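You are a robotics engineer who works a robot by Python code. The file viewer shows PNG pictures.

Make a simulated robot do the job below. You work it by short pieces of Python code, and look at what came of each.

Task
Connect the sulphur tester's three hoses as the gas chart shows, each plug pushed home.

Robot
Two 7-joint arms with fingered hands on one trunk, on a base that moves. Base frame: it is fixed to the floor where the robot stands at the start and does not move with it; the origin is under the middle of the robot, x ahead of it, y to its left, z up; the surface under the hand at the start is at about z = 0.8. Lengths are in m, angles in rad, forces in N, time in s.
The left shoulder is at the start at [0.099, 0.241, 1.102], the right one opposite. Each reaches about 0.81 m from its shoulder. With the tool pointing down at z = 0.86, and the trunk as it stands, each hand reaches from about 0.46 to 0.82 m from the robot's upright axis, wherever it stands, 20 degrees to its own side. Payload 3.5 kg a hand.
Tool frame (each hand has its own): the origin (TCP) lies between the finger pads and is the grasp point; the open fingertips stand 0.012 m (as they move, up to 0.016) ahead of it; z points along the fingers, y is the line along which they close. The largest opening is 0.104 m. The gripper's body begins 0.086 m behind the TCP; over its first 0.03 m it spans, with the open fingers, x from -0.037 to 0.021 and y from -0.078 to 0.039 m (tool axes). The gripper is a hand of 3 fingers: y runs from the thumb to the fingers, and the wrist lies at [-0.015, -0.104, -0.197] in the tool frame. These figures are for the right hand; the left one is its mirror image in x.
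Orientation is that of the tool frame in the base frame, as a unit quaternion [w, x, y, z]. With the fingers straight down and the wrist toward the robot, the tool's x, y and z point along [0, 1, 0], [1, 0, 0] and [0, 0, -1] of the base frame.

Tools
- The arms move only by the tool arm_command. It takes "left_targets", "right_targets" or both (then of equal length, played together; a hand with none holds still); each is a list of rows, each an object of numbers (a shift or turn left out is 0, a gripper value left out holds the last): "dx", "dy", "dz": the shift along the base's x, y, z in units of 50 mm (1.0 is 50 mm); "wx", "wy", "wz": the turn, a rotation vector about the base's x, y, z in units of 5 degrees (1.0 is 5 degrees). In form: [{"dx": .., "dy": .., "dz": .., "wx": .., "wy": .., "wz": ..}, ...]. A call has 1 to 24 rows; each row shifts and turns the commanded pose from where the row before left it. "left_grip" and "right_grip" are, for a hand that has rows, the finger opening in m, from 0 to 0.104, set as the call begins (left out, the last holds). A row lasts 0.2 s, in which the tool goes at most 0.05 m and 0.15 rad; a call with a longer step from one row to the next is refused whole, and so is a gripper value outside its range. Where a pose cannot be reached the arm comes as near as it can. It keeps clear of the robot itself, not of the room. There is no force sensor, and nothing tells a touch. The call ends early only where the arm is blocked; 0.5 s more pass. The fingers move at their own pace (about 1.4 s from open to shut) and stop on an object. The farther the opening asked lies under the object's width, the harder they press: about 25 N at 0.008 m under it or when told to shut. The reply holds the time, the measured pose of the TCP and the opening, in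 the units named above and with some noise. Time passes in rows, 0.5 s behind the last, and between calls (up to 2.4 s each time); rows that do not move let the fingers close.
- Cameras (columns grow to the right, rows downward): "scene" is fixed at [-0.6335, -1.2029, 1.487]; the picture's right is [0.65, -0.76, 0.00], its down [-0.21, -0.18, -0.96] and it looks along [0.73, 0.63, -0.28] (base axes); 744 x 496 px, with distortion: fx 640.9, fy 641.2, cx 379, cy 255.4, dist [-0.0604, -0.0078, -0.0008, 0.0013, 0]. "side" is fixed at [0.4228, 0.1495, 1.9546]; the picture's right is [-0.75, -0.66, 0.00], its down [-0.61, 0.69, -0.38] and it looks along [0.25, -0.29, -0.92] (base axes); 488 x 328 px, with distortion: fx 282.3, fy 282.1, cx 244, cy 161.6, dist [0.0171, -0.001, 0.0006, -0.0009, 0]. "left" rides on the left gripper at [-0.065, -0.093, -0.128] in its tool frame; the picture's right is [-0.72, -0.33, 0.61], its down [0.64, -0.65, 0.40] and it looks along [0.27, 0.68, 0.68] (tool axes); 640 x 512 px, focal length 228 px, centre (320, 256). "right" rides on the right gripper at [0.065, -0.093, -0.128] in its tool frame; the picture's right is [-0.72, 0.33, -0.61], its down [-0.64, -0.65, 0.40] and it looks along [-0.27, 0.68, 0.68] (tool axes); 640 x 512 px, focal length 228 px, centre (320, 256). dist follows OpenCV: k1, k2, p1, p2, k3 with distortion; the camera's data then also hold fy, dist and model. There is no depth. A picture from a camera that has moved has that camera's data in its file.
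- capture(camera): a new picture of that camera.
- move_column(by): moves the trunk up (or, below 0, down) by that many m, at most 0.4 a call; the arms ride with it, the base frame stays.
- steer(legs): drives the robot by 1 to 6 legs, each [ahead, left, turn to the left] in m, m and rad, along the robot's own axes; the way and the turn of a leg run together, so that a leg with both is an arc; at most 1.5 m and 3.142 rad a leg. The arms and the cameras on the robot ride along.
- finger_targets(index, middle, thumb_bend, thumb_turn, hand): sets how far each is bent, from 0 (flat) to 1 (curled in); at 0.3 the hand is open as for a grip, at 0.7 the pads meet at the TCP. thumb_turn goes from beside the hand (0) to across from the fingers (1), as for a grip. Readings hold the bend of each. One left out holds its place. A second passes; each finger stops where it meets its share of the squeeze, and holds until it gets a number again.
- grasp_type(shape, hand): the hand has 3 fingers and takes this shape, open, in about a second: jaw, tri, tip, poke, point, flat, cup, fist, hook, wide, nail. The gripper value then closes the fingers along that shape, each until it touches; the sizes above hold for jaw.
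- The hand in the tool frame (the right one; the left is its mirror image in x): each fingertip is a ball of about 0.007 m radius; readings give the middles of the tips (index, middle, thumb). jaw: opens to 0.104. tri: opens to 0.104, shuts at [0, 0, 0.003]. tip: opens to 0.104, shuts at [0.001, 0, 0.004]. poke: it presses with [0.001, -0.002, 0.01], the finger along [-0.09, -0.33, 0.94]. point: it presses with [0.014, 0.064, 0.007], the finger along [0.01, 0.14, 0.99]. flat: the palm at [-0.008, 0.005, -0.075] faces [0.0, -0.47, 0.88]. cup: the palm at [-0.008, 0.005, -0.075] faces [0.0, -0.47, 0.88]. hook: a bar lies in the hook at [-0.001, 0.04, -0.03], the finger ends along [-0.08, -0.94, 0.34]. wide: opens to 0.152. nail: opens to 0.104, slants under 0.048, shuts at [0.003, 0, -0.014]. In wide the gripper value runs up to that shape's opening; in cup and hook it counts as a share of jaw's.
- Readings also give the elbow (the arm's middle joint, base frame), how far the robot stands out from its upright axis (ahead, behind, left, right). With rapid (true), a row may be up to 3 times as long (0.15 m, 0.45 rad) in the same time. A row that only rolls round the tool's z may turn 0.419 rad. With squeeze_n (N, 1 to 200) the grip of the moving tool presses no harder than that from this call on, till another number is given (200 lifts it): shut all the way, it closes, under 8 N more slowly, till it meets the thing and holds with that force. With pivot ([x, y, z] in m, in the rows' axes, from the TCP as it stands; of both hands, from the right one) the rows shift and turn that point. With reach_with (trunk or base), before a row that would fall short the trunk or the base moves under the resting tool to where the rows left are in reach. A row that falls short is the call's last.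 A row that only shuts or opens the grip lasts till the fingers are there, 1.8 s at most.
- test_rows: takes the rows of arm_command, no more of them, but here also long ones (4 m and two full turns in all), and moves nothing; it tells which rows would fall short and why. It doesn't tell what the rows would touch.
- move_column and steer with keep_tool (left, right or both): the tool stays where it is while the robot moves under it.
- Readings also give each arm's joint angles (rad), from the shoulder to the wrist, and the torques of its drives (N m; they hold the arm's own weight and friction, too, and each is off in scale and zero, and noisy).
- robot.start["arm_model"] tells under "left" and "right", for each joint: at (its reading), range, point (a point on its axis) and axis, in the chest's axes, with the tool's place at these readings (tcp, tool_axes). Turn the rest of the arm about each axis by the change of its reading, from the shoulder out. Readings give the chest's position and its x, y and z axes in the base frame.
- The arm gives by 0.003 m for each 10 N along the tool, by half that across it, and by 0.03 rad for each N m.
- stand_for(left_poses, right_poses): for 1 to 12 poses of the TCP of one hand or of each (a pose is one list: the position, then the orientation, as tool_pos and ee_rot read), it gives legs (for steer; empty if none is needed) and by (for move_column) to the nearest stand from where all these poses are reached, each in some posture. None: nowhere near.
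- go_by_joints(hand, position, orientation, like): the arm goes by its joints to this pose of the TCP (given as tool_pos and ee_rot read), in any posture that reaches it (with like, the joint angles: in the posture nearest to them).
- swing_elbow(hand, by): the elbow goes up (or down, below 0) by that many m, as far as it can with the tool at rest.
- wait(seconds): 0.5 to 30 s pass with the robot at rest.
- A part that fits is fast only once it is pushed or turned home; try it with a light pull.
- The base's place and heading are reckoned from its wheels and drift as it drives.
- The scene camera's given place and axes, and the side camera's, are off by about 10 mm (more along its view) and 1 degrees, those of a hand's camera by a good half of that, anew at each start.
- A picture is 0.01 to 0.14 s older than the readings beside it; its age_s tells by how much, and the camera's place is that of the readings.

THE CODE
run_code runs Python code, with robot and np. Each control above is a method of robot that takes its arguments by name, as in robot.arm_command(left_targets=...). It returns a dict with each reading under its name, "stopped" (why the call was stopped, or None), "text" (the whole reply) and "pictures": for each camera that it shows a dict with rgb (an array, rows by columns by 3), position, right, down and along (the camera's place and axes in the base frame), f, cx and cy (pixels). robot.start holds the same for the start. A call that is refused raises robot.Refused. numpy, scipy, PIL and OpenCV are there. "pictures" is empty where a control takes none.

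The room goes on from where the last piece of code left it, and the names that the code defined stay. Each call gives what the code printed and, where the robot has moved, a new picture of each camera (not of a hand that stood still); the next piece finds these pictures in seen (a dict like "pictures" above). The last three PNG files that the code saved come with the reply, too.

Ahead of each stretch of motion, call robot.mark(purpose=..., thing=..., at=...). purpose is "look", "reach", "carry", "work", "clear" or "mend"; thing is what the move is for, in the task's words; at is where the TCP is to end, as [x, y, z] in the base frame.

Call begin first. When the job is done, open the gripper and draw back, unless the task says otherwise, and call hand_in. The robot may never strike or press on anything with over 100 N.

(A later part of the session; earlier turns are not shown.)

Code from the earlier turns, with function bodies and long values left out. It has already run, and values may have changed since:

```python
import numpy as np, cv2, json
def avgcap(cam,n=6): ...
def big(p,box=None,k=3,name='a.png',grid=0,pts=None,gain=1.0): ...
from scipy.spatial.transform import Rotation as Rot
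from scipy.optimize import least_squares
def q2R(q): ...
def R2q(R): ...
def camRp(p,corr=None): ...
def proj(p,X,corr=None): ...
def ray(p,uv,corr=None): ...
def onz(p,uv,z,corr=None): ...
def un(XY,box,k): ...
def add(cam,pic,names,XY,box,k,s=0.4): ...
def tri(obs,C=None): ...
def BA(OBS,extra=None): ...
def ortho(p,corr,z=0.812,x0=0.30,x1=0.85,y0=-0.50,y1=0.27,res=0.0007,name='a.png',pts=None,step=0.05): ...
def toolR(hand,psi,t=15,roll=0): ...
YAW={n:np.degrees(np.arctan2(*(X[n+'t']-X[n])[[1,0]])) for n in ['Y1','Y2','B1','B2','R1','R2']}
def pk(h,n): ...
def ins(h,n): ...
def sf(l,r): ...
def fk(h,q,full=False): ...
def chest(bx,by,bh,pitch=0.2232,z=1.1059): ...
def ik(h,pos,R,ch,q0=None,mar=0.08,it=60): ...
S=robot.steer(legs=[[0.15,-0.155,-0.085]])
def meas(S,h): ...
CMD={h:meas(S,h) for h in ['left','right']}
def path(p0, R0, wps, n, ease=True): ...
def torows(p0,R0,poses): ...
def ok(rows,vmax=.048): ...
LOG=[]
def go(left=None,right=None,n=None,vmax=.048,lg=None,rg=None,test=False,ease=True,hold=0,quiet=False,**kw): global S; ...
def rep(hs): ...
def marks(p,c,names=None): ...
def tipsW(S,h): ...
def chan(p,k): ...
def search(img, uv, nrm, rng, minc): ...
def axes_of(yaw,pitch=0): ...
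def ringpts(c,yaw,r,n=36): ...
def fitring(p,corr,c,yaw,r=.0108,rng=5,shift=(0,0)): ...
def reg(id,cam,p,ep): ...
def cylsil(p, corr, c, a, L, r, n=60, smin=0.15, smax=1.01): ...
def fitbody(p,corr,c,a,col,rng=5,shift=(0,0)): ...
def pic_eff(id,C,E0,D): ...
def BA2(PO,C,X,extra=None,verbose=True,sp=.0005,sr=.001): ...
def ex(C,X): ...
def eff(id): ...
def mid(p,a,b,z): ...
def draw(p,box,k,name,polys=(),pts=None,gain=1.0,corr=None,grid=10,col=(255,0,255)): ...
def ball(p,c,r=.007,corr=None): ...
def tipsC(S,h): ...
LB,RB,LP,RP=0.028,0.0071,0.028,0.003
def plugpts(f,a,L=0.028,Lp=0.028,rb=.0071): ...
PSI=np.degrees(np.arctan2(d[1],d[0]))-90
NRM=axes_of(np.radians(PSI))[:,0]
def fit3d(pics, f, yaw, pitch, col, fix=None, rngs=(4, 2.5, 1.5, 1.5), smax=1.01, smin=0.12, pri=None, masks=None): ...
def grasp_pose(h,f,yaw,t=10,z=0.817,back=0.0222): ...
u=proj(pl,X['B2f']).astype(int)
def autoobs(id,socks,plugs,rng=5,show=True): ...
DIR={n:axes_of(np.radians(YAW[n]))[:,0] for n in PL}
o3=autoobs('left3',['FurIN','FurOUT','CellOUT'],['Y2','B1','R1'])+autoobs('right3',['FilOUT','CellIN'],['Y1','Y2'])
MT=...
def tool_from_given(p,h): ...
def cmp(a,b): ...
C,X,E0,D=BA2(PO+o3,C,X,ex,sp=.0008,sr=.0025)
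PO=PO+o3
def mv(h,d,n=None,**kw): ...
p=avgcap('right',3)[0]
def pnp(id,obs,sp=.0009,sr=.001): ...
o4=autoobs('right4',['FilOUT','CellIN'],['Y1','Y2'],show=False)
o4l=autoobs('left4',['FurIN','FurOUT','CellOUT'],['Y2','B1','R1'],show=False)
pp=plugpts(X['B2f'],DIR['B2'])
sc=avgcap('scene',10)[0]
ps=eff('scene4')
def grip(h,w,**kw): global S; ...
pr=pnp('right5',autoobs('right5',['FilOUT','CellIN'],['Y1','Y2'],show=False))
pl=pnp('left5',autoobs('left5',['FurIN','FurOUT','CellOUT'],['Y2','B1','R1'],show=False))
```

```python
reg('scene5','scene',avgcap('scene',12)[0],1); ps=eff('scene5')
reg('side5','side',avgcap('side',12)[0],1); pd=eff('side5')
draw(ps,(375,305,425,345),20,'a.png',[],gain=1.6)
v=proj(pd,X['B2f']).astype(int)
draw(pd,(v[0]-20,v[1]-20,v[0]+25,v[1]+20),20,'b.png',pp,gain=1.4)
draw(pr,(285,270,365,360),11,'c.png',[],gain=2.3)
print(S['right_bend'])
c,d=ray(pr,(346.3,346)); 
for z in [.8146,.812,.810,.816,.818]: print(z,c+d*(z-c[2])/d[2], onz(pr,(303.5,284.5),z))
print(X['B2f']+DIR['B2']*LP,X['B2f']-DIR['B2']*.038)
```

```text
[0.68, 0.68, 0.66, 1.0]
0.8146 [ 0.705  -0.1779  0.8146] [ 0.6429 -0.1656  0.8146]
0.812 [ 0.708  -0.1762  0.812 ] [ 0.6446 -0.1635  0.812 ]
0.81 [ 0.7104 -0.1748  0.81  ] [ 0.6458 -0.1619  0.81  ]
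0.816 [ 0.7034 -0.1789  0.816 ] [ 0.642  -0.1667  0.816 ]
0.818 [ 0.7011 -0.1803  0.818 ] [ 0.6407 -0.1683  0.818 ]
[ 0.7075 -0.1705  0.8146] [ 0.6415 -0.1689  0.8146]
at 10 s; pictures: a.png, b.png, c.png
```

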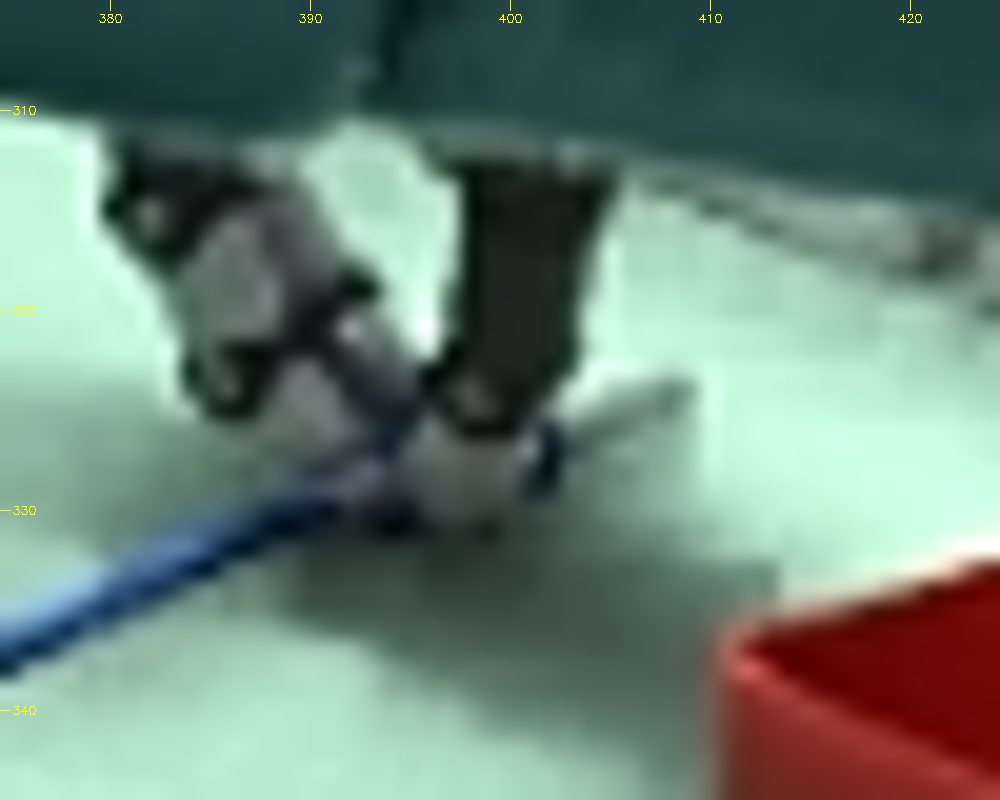

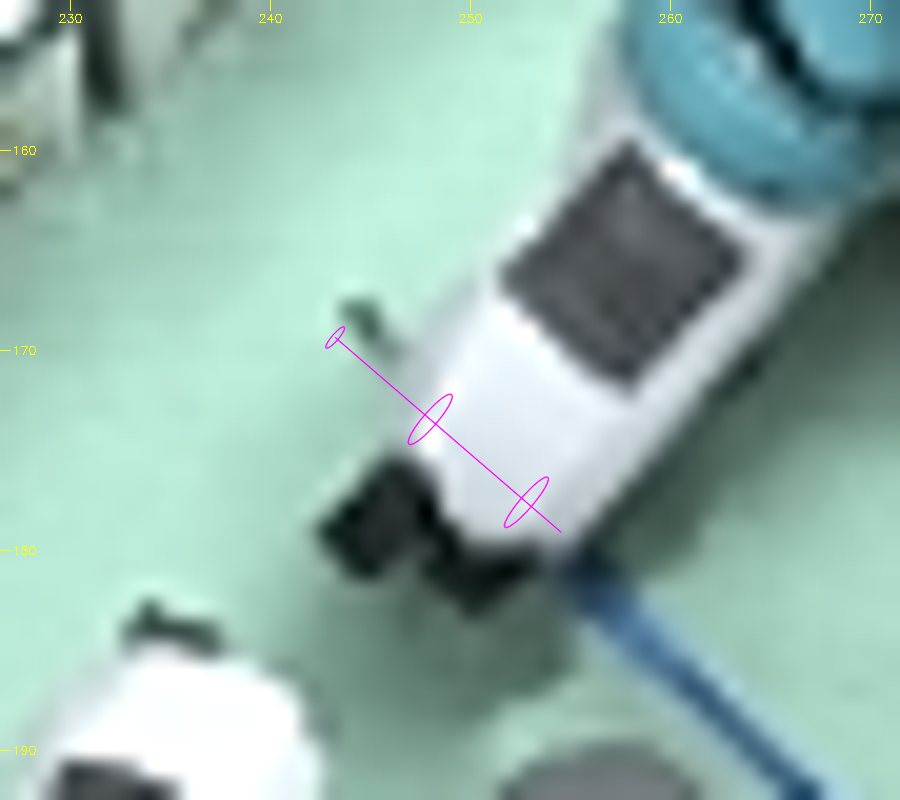

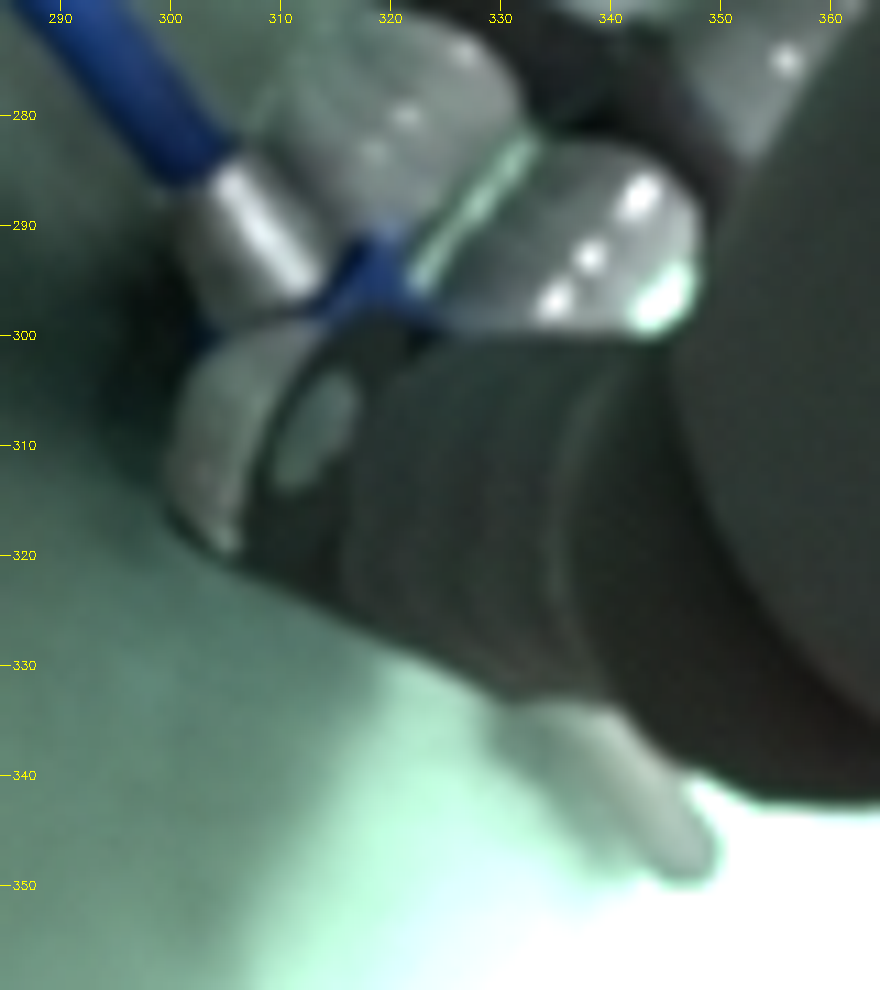

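```python
def fitaxis(obs,x0,pri=(.004,.004,.004,.2,.1)):
    # obs: (pic, s, uv, sigma[,perp]) ; s = distance along the plug from the body's front face
    def f(v):
        a=axes_of(v[3],v[4])[:,0]; r=[]
        for o in obs:
            e=proj(o[0],v[:3]+a*o[1])-np.array(o[2])
            if len(o)>4:
                t=proj(o[0],v[:3]+a*(o[1]+.002))-proj(o[0],v[:3]+a*o[1]); t/=np.linalg.norm(t); r.append([(e@[-t[1],t[0]])/o[3],(e@t)/o[4]])
            else: r.append(e/o[3])
        return np.r_[np.concatenate(r),(v-x0)/np.array(pri)]
    s=least_squares(f,x0,x_scale=[.001]*3+[.02]*2); cov=np.linalg.inv(s.jac.T@s.jac)
    a=axes_of(s.x[3],s.x[4])[:,0]; print('front',s.x[:3],'tip',s.x[:3]+a*LP,'yaw,pitch',np.degrees(s.x[3:]).round(1),'sd',(np.sqrt(np.diag(cov))*[1e3,1e3,1e3,57,57]).round(1),'res',s.fun[:-5].round(1))
    return s.x
x=fitaxis([(pr,LP,(346.5,346.3),.4,.8),(pr,-.038,(303.2,284.8),.4,1),(ps,LP,(409,324.1),.3,.6),(ps,.005,(403.6,326.1),.3,3),(ps,-.038,(390.5,329.2),.4,2),(pd,LP,(243.9,167.9),.3,.6)],np.r_[X['B2f'],np.radians([-10,0])])
def incam(p,x):
    R,c=camRp(p); return R.T@(x[:3]-c),R.T@axes_of(x[3],x[4])[:,0]
def fromcam(p,h):
    R,c=camRp(p); a=R@h[1]; return np.r_[R@h[0]+c,np.arctan2(a[1],a[0]),np.arcsin(a[2])]
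HB=incam(pr,x)
ZOFF=np.array([0,0,.004])
def target(h,x,sock,gap,off=(0,0),rot=1.0):
    # tool pose that brings the plug (pose x in the map, now) to the socket with the tip 'gap' in front of the face
    A0_=axes_of(x[3],x[4]); A1_=axes_of(np.radians(PSI),0); dR=Rot.from_rotvec(Rot.from_matrix(A1_@A0_.T).as_rotvec()*rot).as_matrix()
    tip=x[:3]+A0_[:,0]*LP; goal=X[sock]-NRM*gap+A1_[:,1]*off[0]+A1_[:,2]*off[1]
    p,R=CMD[h]; return goal+dR@(p+ZOFF-tip)-ZOFF,dR@R
tg=target('right',x,'PumpIN',.012); print(tg[0],Rot.from_matrix(tg[1]@CMD['right'][1].T).as_rotvec()*57.3)
p0,R0=CMD['right']
def slerp(R0,R1,u): return Rot.from_rotvec(Rot.from_matrix(R1@R0.T).as_rotvec()*u).as_matrix()@R0
wps=[(p0+[0,-.002,.035],R0),(np.array([0.672,-0.23,0.895]),slerp(R0,tg[1],.4)),(tg[0]+[-.016,.02,.025],slerp(R0,tg[1],.9)),tg]
robot.mark(purpose='carry',thing='blue hose plug to PUMP IN',at=[float(v) for v in tg[0]])
go(right=wps,n=13)
```

```text
front [ 0.6806 -0.172   0.8132] tip [ 0.7082 -0.1769  0.8127] yaw,pitch [-10.1  -1. ] sd [0.9 0.8 0.9 1.2 1.2] res [ 0.2  0.9  0.  -0.1  0.5 -1.8 -1.2 -0.6  0.3 -0.2 -0.6 -0.8]
[ 0.6982 -0.3432  0.8576] [-0.1299 -0.9724  4.9561]
right pos [ 0.698  -0.3426  0.8561] err mm [-0.2  0.6 -1.5] deg [ 0.18 -0.16  0.27] w 0.0 
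  tips [[0.0063, 0.0037, 0.0026], [-0.012, -0.0001, 0.0017], [-0.0007, 0.0016, 0.0001]] 
  q [1.463, 0.682, -1.223, 1.501, 1.756, -1.178, -1.087] tq [11.11, 2.0, 5.45, 1.79, 0.26, 0.53, -0.1]
t 12.8 chest [0.2234, -0.1663, 1.1047]
at 13 s; pictures: scene, right, side
```

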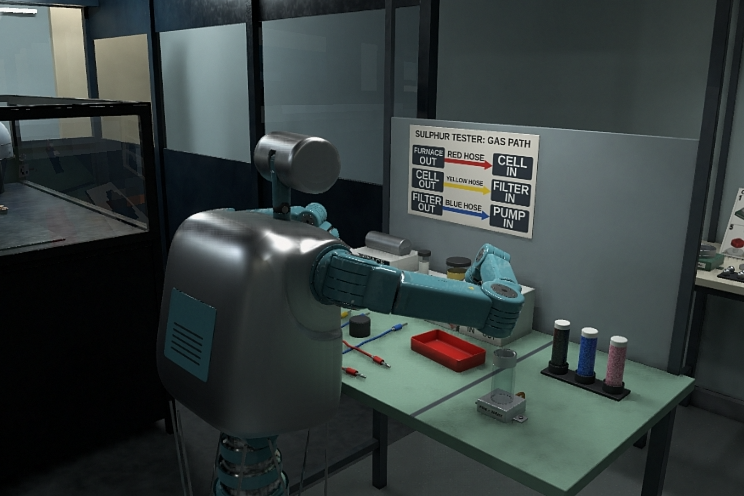

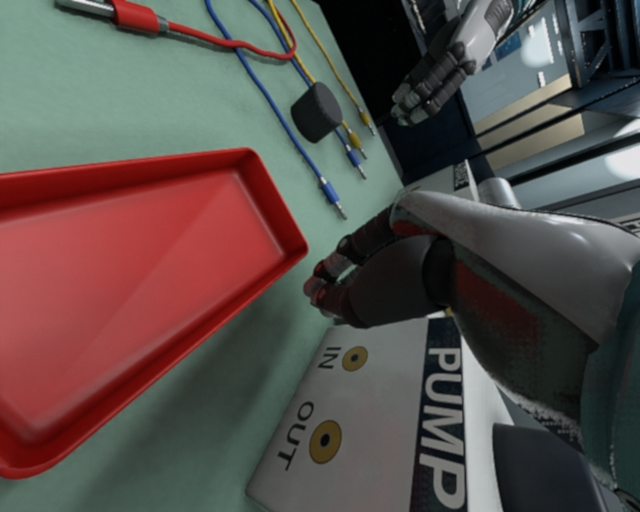

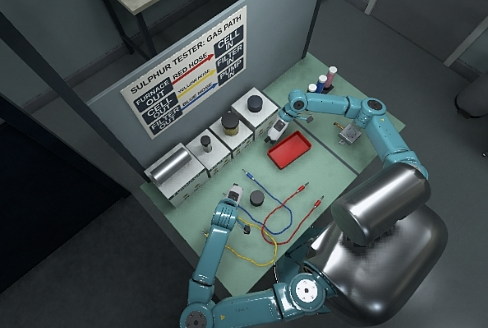

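```python
reg('right6','right',avgcap('right',4)[0],1); o6=autoobs('right6',['PumpIN','PumpOUT'],['Y1','Y2','B1']); pr=pnp('right6',o6)
reg('left6','left',avgcap('left',4)[0],1); o6l=autoobs('left6',['FurIN','FurOUT','CellOUT','PumpIN'],['Y2','B1','R1']); pl=pnp('left6',o6l)
xb,sd,k=fit3d([pl,pr],X['B2f']+[0.001,-0.001,0],np.radians(-6),0,'B',rngs=(5,3,2,1.5,1.5)); print(xb[:3],np.degrees(xb[3:]),sd,k)
pp=plugpts(xb[:3],axes_of(*xb[3:])[:,0])
draw(pl,(270,100,400,250),7,'a.png',pp,gain=1.3,pts=[X['PumpIN'],X['CellOUT']])
draw(pr,(290,140,390,240),9,'b.png',pp,gain=1.3)
```

```text
right6 PumpIN [354.2 357.7] 1.00 0.07 [-1.9 -0. ]
  right6 PumpOUT [324.6 440.1] 1.00 0.12 [-2.8  0.6]
  right6 Y1 [367.7 122.8] 1.00 0.13 [-0.39 -0.9   0.   -0.51]
  right6 Y2 [358.2 145.5] 1.00 0.11 [-0.81 -0.79  0.02 -0.31]
  right6 B1 [357.9 164.3] 1.00 0.13 [-0.12 -0.68 -0.   -0.6 ]
 pnp right6 [ 1.7  1.3  0.4 -1.1 -0.6 -0.1] rms 0.8
  left6 FurIN [259.4 437.6] 1.00 0.06 [ 0.3 -0.8]
  left6 FurOUT [264.1 375.6] 1.00 0.06 [ 0.3 -0.5]
  left6 CellOUT [278.2 189.6] 1.00 0.12 [0.2 0.1]
  left6 PumpIN [280.6 157.4] 1.00 0.16 [0.2 0.2]
  left6 Y2 [381.  354.1] 1.00 0.06 [-0.16 -0.37  0.    0.04]
  left6 B1 [355.4 309.2] 1.00 0.11 [ 0.07 -0.18 -0.   -0.08]
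  left6 R1 [467.6  35.7] 1.00 0.21 [-0.71  1.86  0.06 -0.37]
 pnp left6 [-0.4  0.5  1.1 -0.2  1.3  0.1] rms 0.67
[ 0.6831 -0.1664  0.8149] [-2.1147 -0.1505] [0.0002 0.0002 0.0002 0.0157 0.012 ] [43, 45]
at 13 s; pictures: a.png, b.png
```

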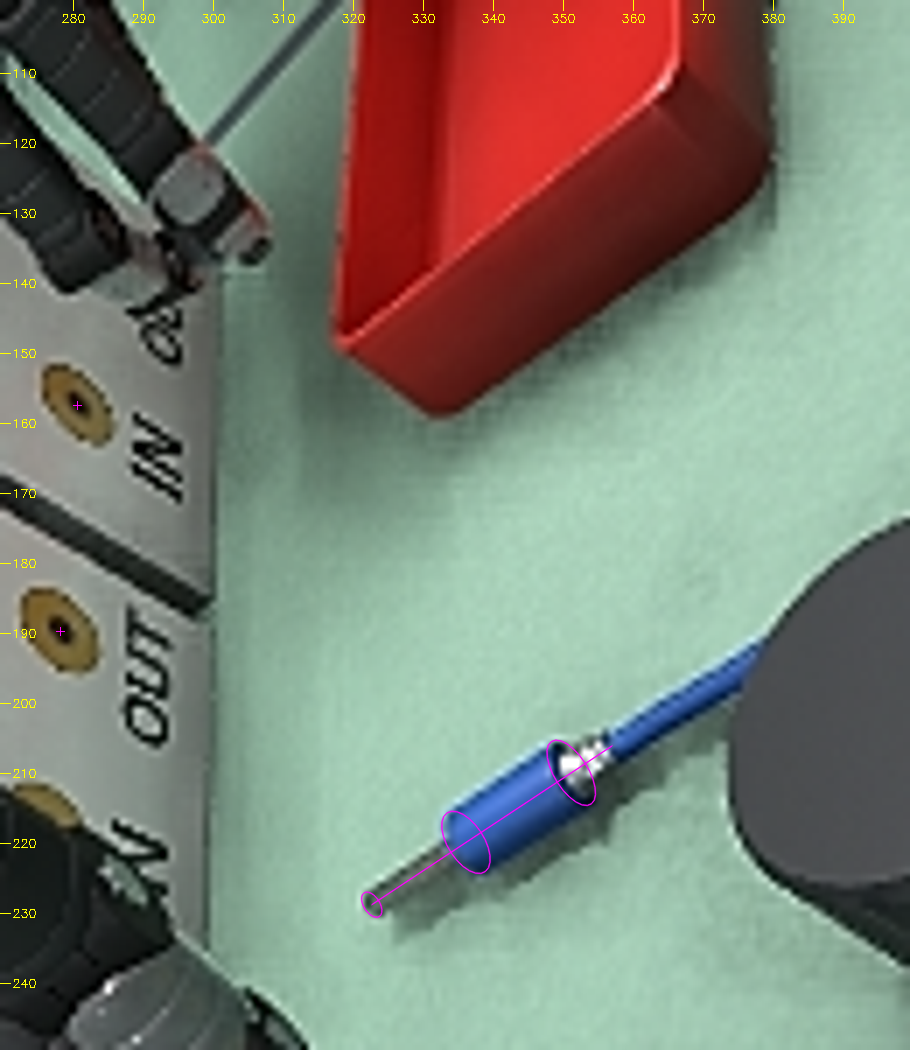

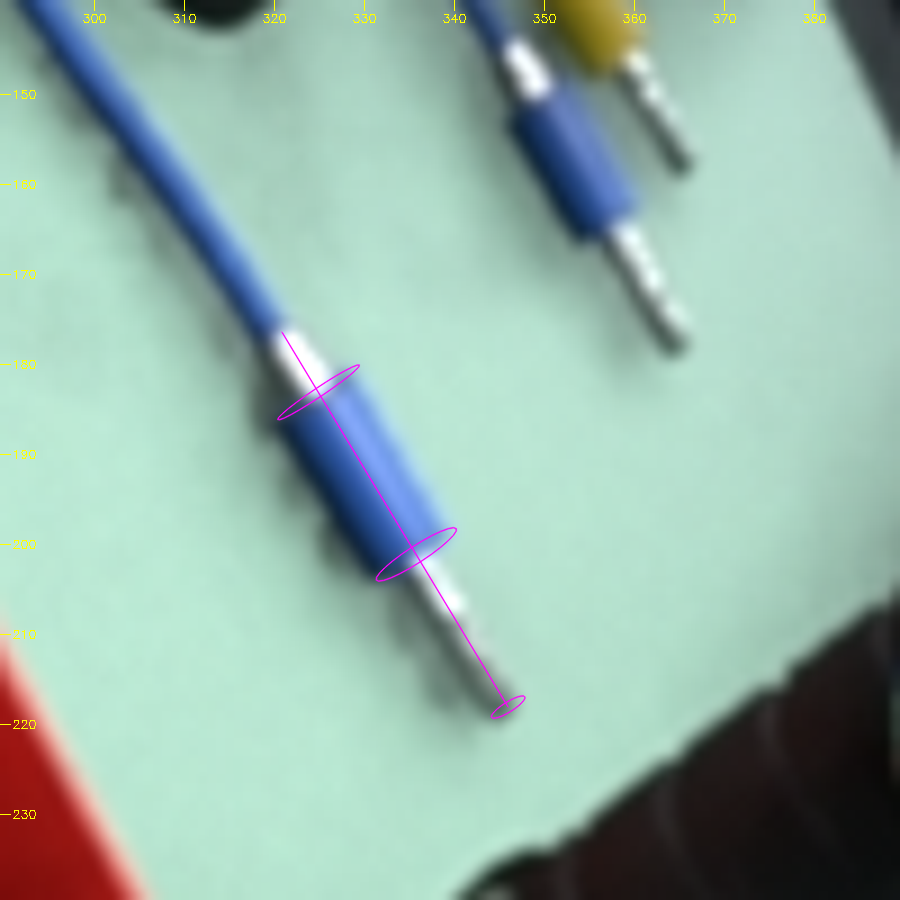

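```python
def onface(p,uv):
    c,d=ray(p,uv); return c+d*((X['FilOUT']-c)@NRM)/(d@NRM)
print([onface(eff('left2'),un(q,(270,200),4)) for q in [(203,605),(325,1075)]],[onface(pl,un(q,(270,100),7)) for q in [(211,700),(207,900),(216,500)]])
X['B2f']=xb[:3]; YAW['B2']=-2.3; DIR['B2']=axes_of(np.radians(YAW['B2']))[:,0]
def grasp_pose(h,f,yaw,t=9,z=0.8125,back=0.020,roll=3):
    a=axes_of(np.radians(yaw))[:,0]; p=f-a*back; p[2]=z; return p,toolR(h,yaw,t,roll if h=='right' else -roll)
gp=grasp_pose('right',X['B2f'],YAW['B2'])
robot.mark(purpose='mend',thing='blue hose plug',at=[float(v) for v in gp[0]])
p0,R0=CMD['right']
go(right=[(p0+[-.012,.03,.022],slerp(R0,gp[1],.2)),(gp[0]+[0,-.03,.065],slerp(R0,gp[1],.9)),(gp[0]+[0,0,.03],gp[1]),gp],n=12,rg=0.032)
def toolcam(p,h):
    # tool pose implied by the located camera (map frame)
    R,c=camRp(p); Rg=R@Rot.from_rotvec(C[h][3:]).as_matrix().T; cg=c-Rg@C[h][:3]; Rt=Rg@MT[h][1].T; return cg-Rt@MT[h][0],Rt
def look(id,h,socks,plugs,n=4,show=False,rng=5):
    reg(id,h,avgcap(h,n)[0],1); D.pop(id,None); o=autoobs(id,socks,plugs,show=show,rng=rng); p=pnp(id,o); print('  tool-by-camera minus cmd',cmp(toolcam(p,h),CMD[h])); return p
print([cmp(toolcam(eff(i),'right'),LOG[k][0]['right'])[0] for i,k in [('right2',0),('right3',1),('right4',2),('right5',2),('right6',3)]])
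pr=look('right7','right',['FilOUT','CellIN'],['Y1','Y2'])
draw(pr,(270,245,370,355),9,'b.png',pp+[ball(pr,c) for c in tipsC(S,'right')],gain=1.8)
```

```text
[array([ 0.7909, -0.0183,  0.8072]), array([0.8028, 0.1151, 0.8077])] [array([ 0.768 , -0.2729,  0.8083]), array([ 0.7737, -0.2091,  0.8081]), array([ 0.7614, -0.3463,  0.8081])]
right pos [ 0.6629 -0.1652  0.8147] err mm [-0.2  0.4  2.2] deg [-0.17 -0.35 -0.13] w 0.0308 
  tips [[0.006, 0.023, 0.0037], [-0.0115, 0.0237, 0.004], [0.0003, -0.024, 0.0033]] 
  q [1.428, 0.361, -1.388, 1.576, 1.429, -0.93, -0.559] tq [10.16, -0.07, 4.33, 1.95, -0.07, 0.38, -0.05]
t 15.6 chest [0.2231, -0.1665, 1.1046]
[array([ 1.5,  1.6, -1.2]), array([ 1.3,  1.6, -0.9]), array([ 1. ,  1.6, -0.9]), array([ 0.7,  1.7, -0.4]), array([ 1.4,  2.9, -1.5])]
 pnp right7 [-0.5  1.1  0.  -0.7  0.   1.3] rms 0.68
  tool-by-camera minus cmd (array([0.5, 2.3, 1. ]), array([-0.12, -0.14, -0.09]))
at 16 s; pictures: scene, right, side, b.png
```

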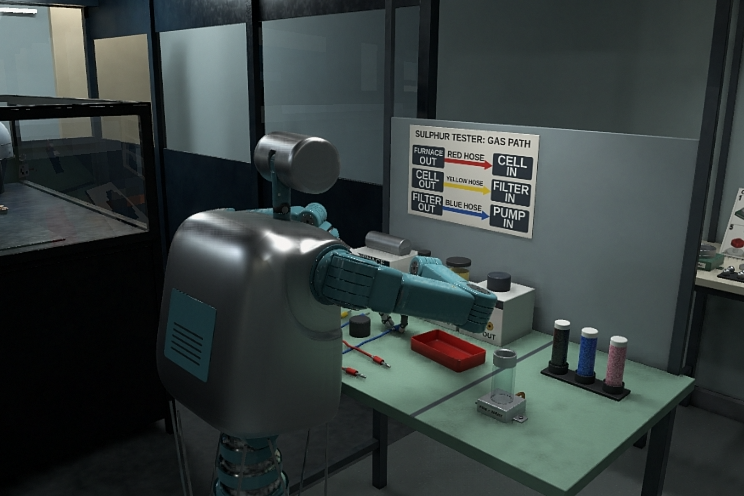

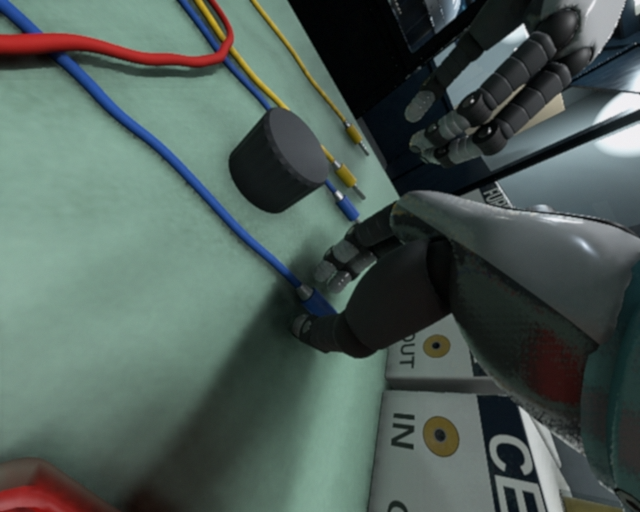

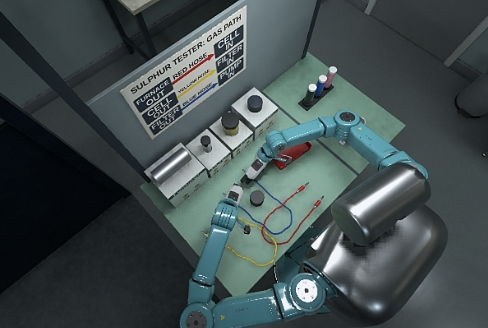

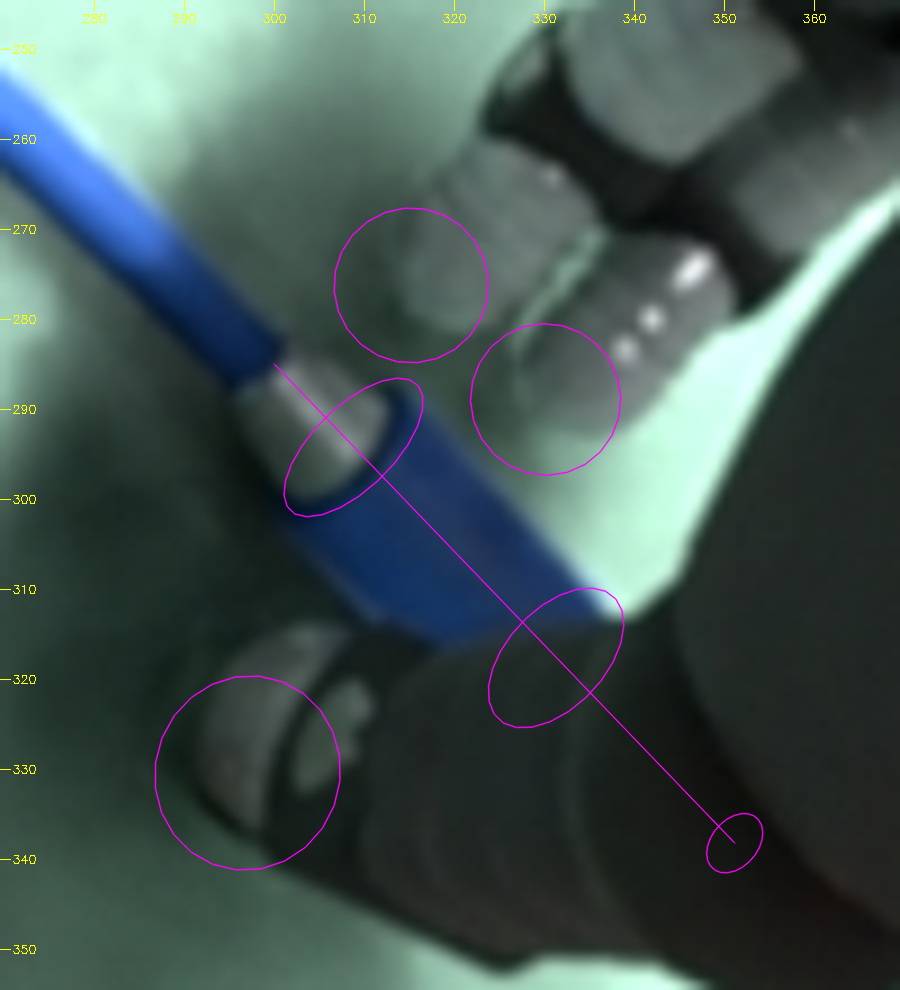

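```python
grip('right',0.0,squeeze_n=9)
print(S['right_bend'])
pr=look('right8','right',['FilOUT','CellIN'],['Y1','Y2'])
pl=look('left8','left',['FurIN','FurOUT','CellOUT'],['Y2','B1'])
reg('scene8','scene',avgcap('scene',10)[0],1); ps=eff('scene8')
draw(pl,(u[0]-35,u[1]-40,u[0]+35,u[1]+30),12,'a.png',pp,gain=1.7)
draw(pr,(270,245,370,355),9,'b.png',pp,gain=2)
draw(ps,(375,305,425,345),20,'c.png',pp,gain=1.6)
```

```text
right pos [ 0.6633 -0.1653  0.8143] err mm [0.2 0.3 1.8] deg [-0.18 -0.35 -0.02] w 0.0075 
  tips [[0.0053, 0.0081, 0.0043], [-0.0115, 0.0093, 0.0039], [-0.0009, -0.0158, 0.0031]] 
  q [1.428, 0.36, -1.388, 1.574, 1.429, -0.932, -0.56] tq [9.77, -0.16, 4.55, 1.99, 0.09, 0.5, -0.11]
t 17.4 chest [0.2233, -0.1664, 1.1045]
[0.68, 0.69, 0.64, 1.0]
 pnp right8 [-0.5  1.1  0.1 -1.  -0.2  1.2] rms 0.6
  tool-by-camera minus cmd (array([0.8, 2.2, 0.6]), array([-0.2 , -0.18, -0.08]))
 pnp left8 [ 0.4  0.9 -0.7  0.4  0.2 -0.4] rms 1.08
  tool-by-camera minus cmd (array([-1.6,  0.2,  0.8]), array([ 0.27, -0.06,  0.02]))
at 17 s; pictures: scene, right, side, a.png, b.png, c.png
```

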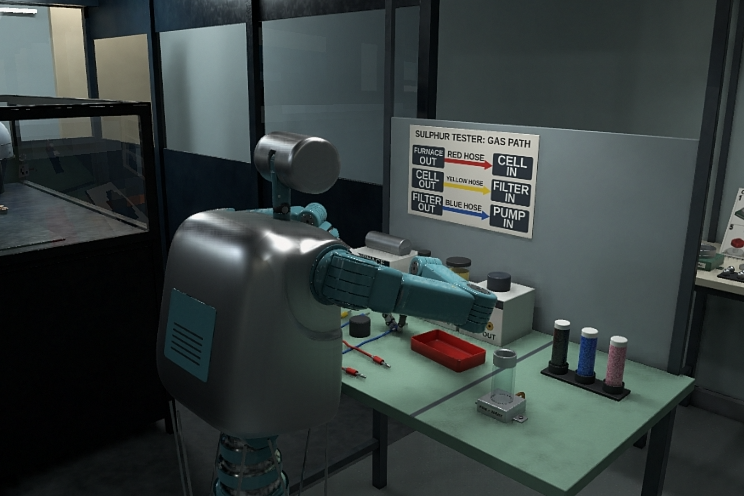

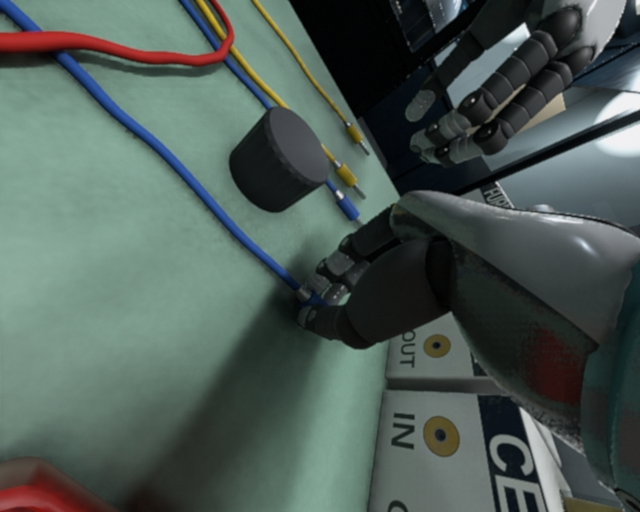

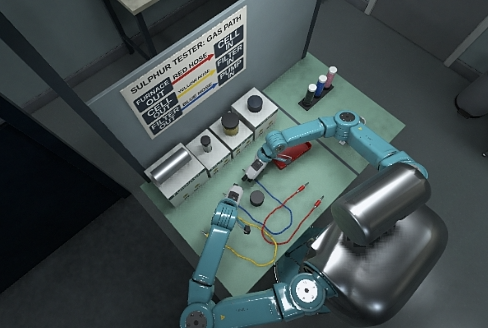

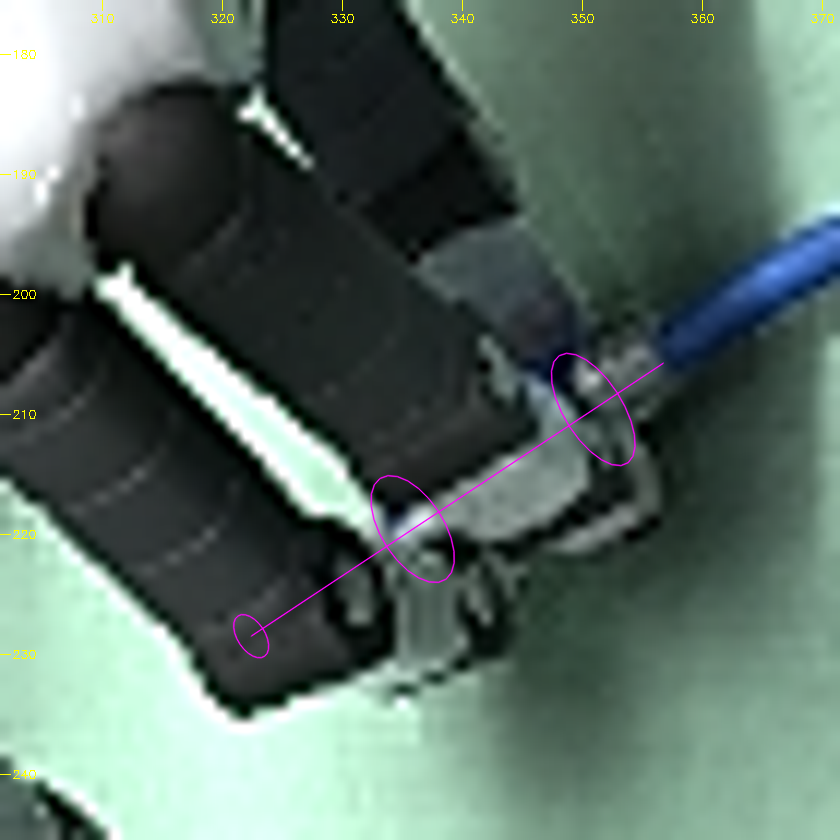

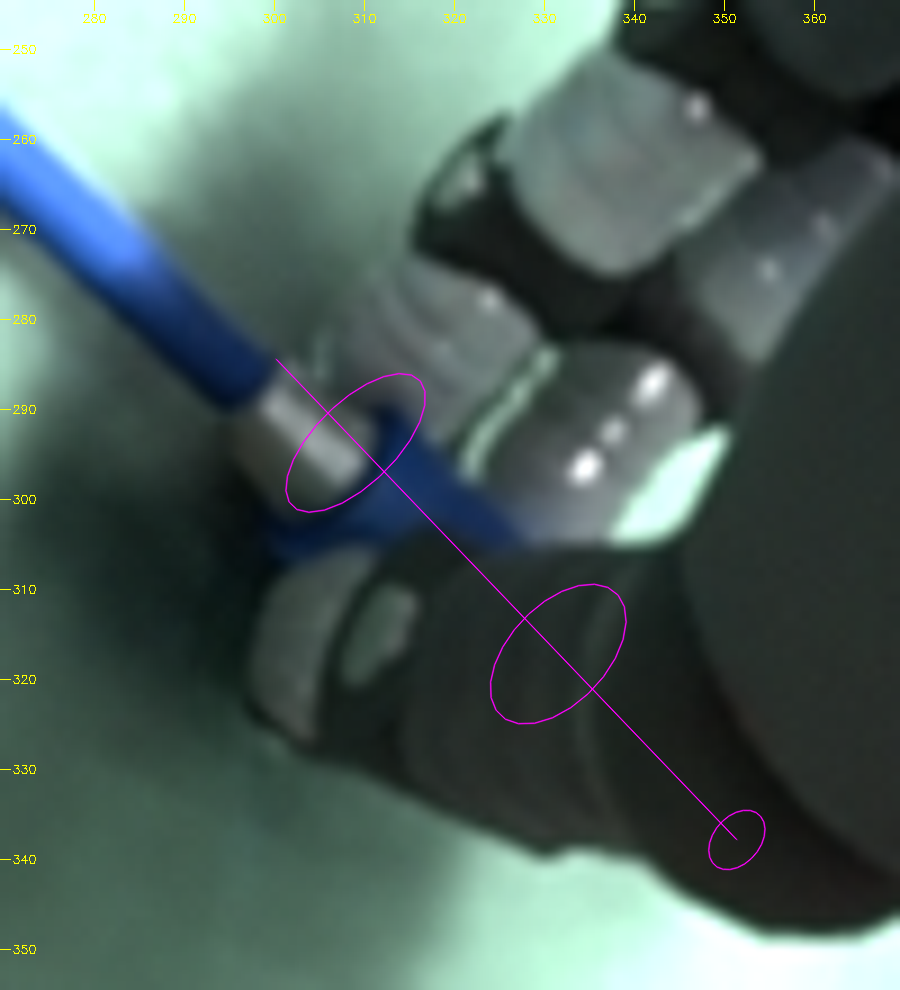

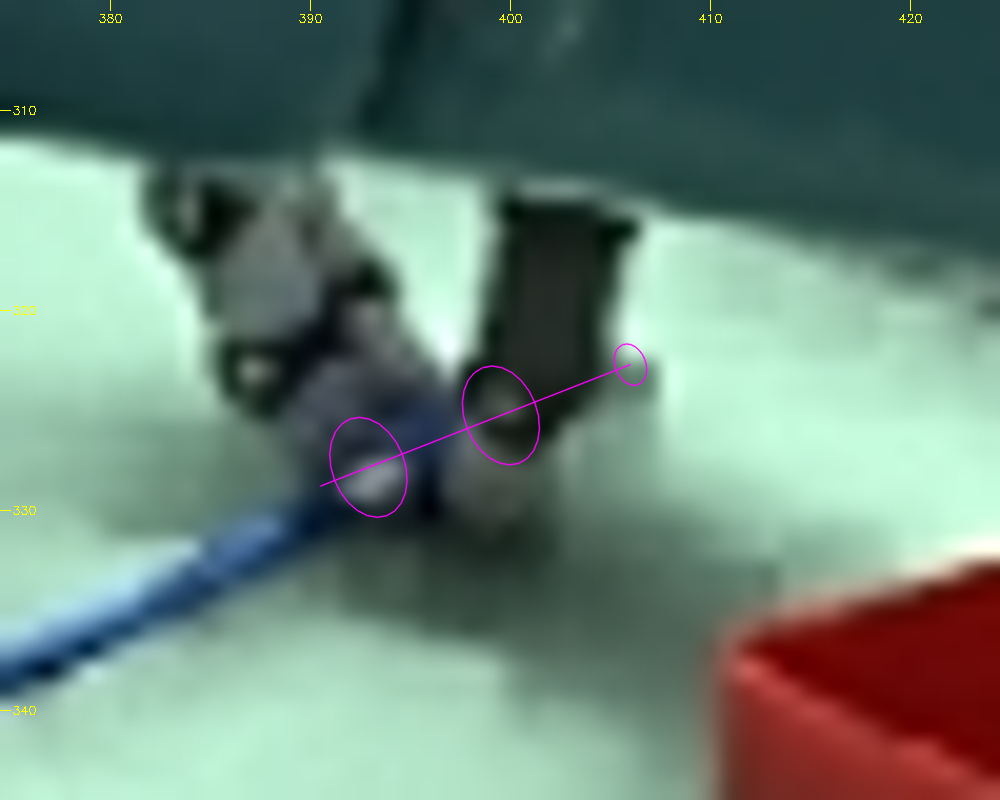

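```python
robot.mark(purpose='carry',thing='blue hose plug to PUMP IN',at=[0.698,-0.343,0.857])
mv('right',[0,0,.032],4)
print(S['right_bend'])
pr=look('right9','right',['FilOUT','CellIN','CellOUT'],['Y1','Y2'])
pl=look('left9','left',['FurIN','FurOUT','CellOUT'],['Y2','B1'])
reg('scene9','scene',avgcap('scene',10)[0],1); ps=eff('scene9')
pp=plugpts(X['B2f']+[0,-.003,.030],DIR['B2'])
draw(pl,(u[0]-50,u[1]-55,u[0]+30,u[1]+25),12,'a.png',pp,gain=1.7)
draw(pr,(270,245,370,355),9,'b.png',pp,gain=2)
draw(ps,(375,295,425,345),20,'c.png',pp,gain=1.6)
```

```text
right pos [ 0.6646 -0.1648  0.844 ] err mm [ 1.5  0.8 -0.5] deg [ 0.17 -0.01  0.02] w 0.008 
  tips [[0.0053, 0.0081, 0.0043], [-0.0115, 0.0093, 0.0039], [0.0, -0.0157, 0.0031]] 
  q [1.485, 0.368, -1.372, 1.599, 1.477, -0.967, -0.532] tq [12.05, 0.5, 6.24, 2.12, 0.22, 0.55, -0.12]
t 18.6 chest [0.2235, -0.1664, 1.1047]
[0.68, 0.69, 0.64, 1.0]
 pnp right9 [ 0.   1.  -1.1 -0.7 -0.1  0.5] rms 0.36
  tool-by-camera minus cmd (array([ 1.6,  2. , -0.8]), array([0.1 , 0.12, 0.06]))
 pnp left9 [ 0.5  0.9 -0.7  0.2  0.2 -0. ] rms 0.26
  tool-by-camera minus cmd (array([-1.4,  0.2,  0.7]), array([ 0.25, -0.05,  0.05]))
at 19 s; pictures: scene, right, side, a.png, b.png, c.png
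```

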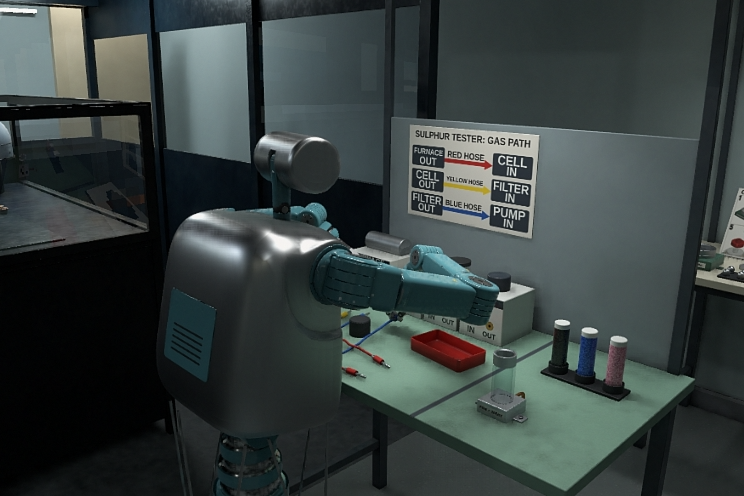

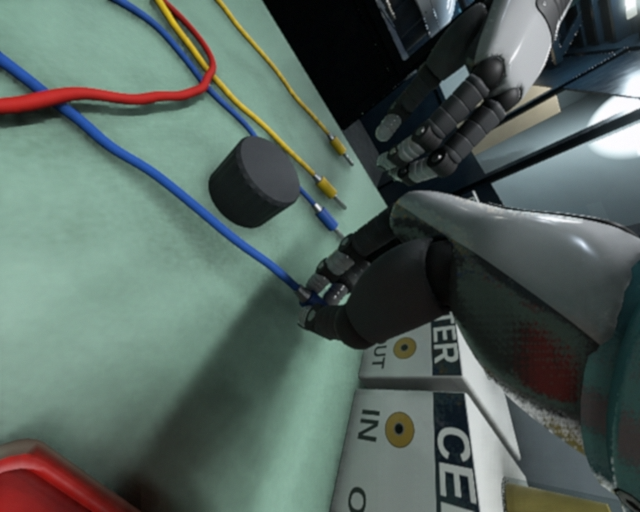

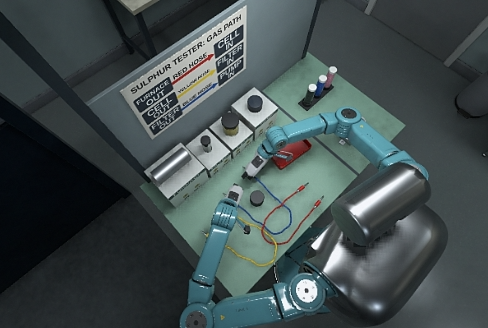

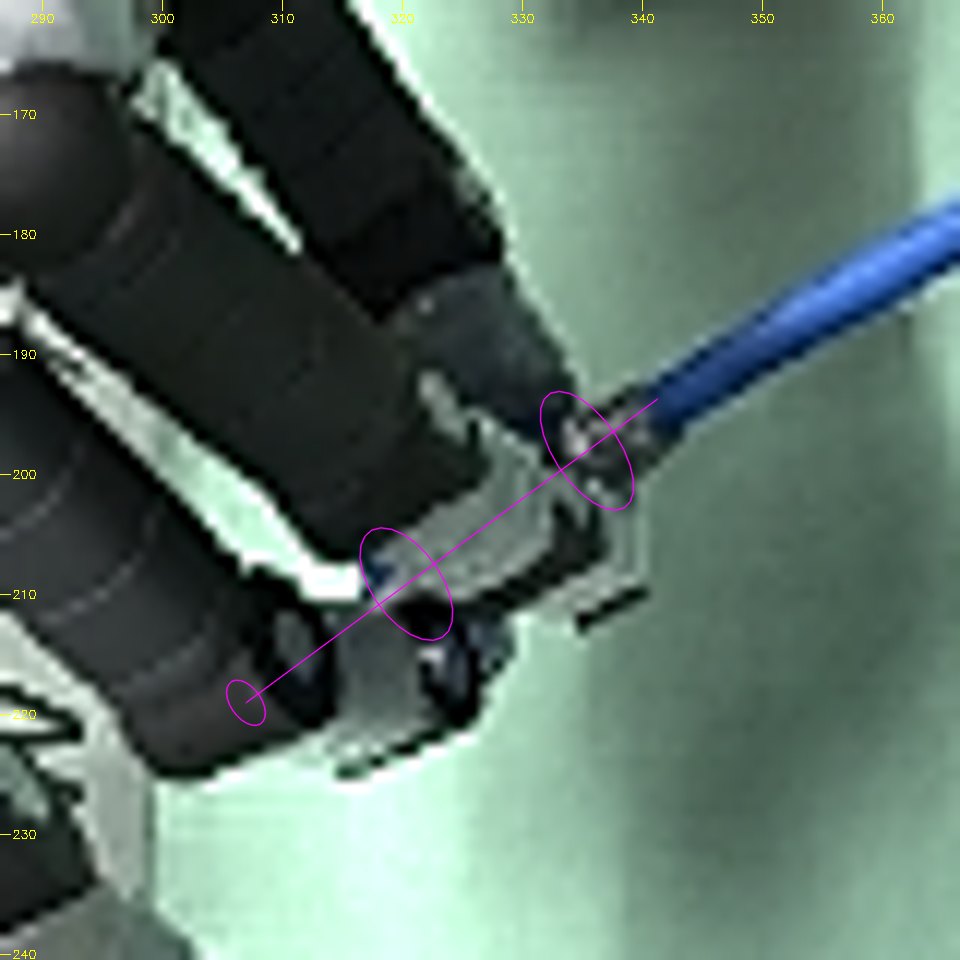

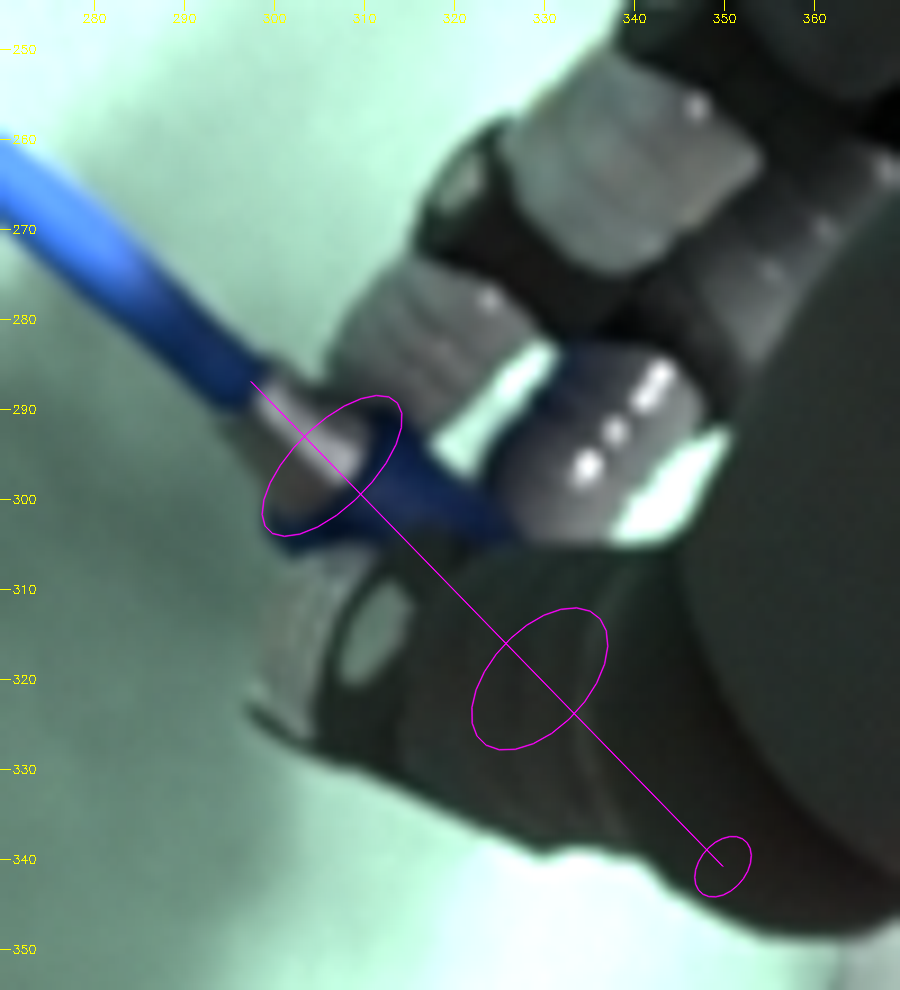

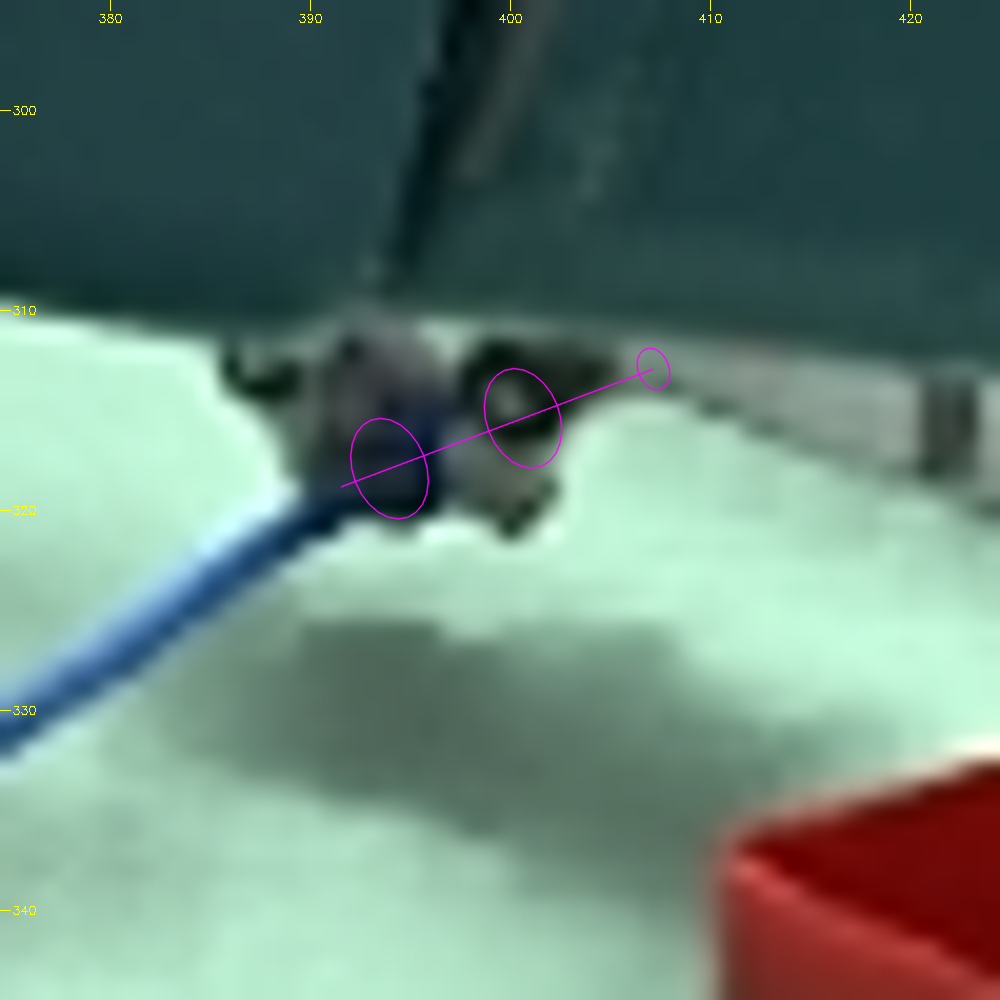

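```python
x=np.r_[X['B2f']+[0.0008,-.0035,.0298],np.radians([-2.5,0])]
HB=incam(pr,x); REF9=pr
ZOFF=np.array([0,0,.004])
tg=target('right',x,'PumpIN',.012); print(tg[0])
p0,R0=CMD['right']
wps=[(np.array([0.672,-0.225,0.892]),slerp(R0,tg[1],.4)),(tg[0]+[-.016,.02,.022],slerp(R0,tg[1],.9)),tg]
go(right=wps,n=11)
pr=look('right10','right',['PumpIN','PumpOUT'],['Y1','Y2','B1'])
pl=look('left10','left',['FurIN','FurOUT','CellOUT'],['Y2','B1'],n=8)
reg('side10','side',avgcap('side',10)[0],1); pd=eff('side10')
x=fromcam(pr,HB); pp=plugpts(x[:3],axes_of(*x[3:])[:,0]); print(x[:3]+axes_of(*x[3:])[:,0]*LP-X['PumpIN'],np.degrees(x[3:]))
def around(p,P,w,h,k,name,polys=(),gain=1.5,pts=None,grid=10):
    v=proj(p,np.array(P)).astype(int); box=(v[0]-w,v[1]-h,v[0]+w,v[1]+h); draw(p,box,k,name,polys,pts,gain,grid=grid); return box
around(pl,x[:3],32,32,15,'a.png',pp,pts=[X['PumpIN']])
draw(pr,(275,265,385,380),9,'b.png',pp,gain=1.8,pts=[X['PumpIN']])
around(pd,x[:3],20,20,22,'c.png',pp,gain=1.2,pts=[X['PumpIN']])
```

```text
[ 0.7011 -0.3391  0.856 ]
right pos [ 0.7015 -0.341   0.8541] err mm [ 0.4 -1.9 -1.9] deg [0.05 0.29 0.  ] w 0.0085 
  tips [[0.0063, 0.0091, 0.0039], [-0.0115, 0.0093, 0.0039], [0.0, -0.0157, 0.0031]] 
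  q [1.445, 0.7, -1.216, 1.517, 1.745, -1.112, -0.953] tq [11.29, 1.97, 5.78, 2.21, 0.21, 0.55, -0.04]
t 21.2 chest [0.2245, -0.1665, 1.1049]
 pnp right10 [ 0.6  1.  -0.6 -1.2 -0.2  1.1] rms 1.87
  tool-by-camera minus cmd (array([ 1.2,  1.5, -1.3]), array([-0.14,  0.34,  0.13]))
 pnp left10 [-0.1  0.4 -0.1 -0.1  0.5  1.5] rms 4.0
  tool-by-camera minus cmd (array([-2. , -0.2,  1.3]), array([ 0.23, -0.04,  0.13]))
[-0.0124  0.0006 -0.0006] [-5.0585 -0.2016]
at 21 s; pictures: scene, right, side, a.png, b.png, c.png
```

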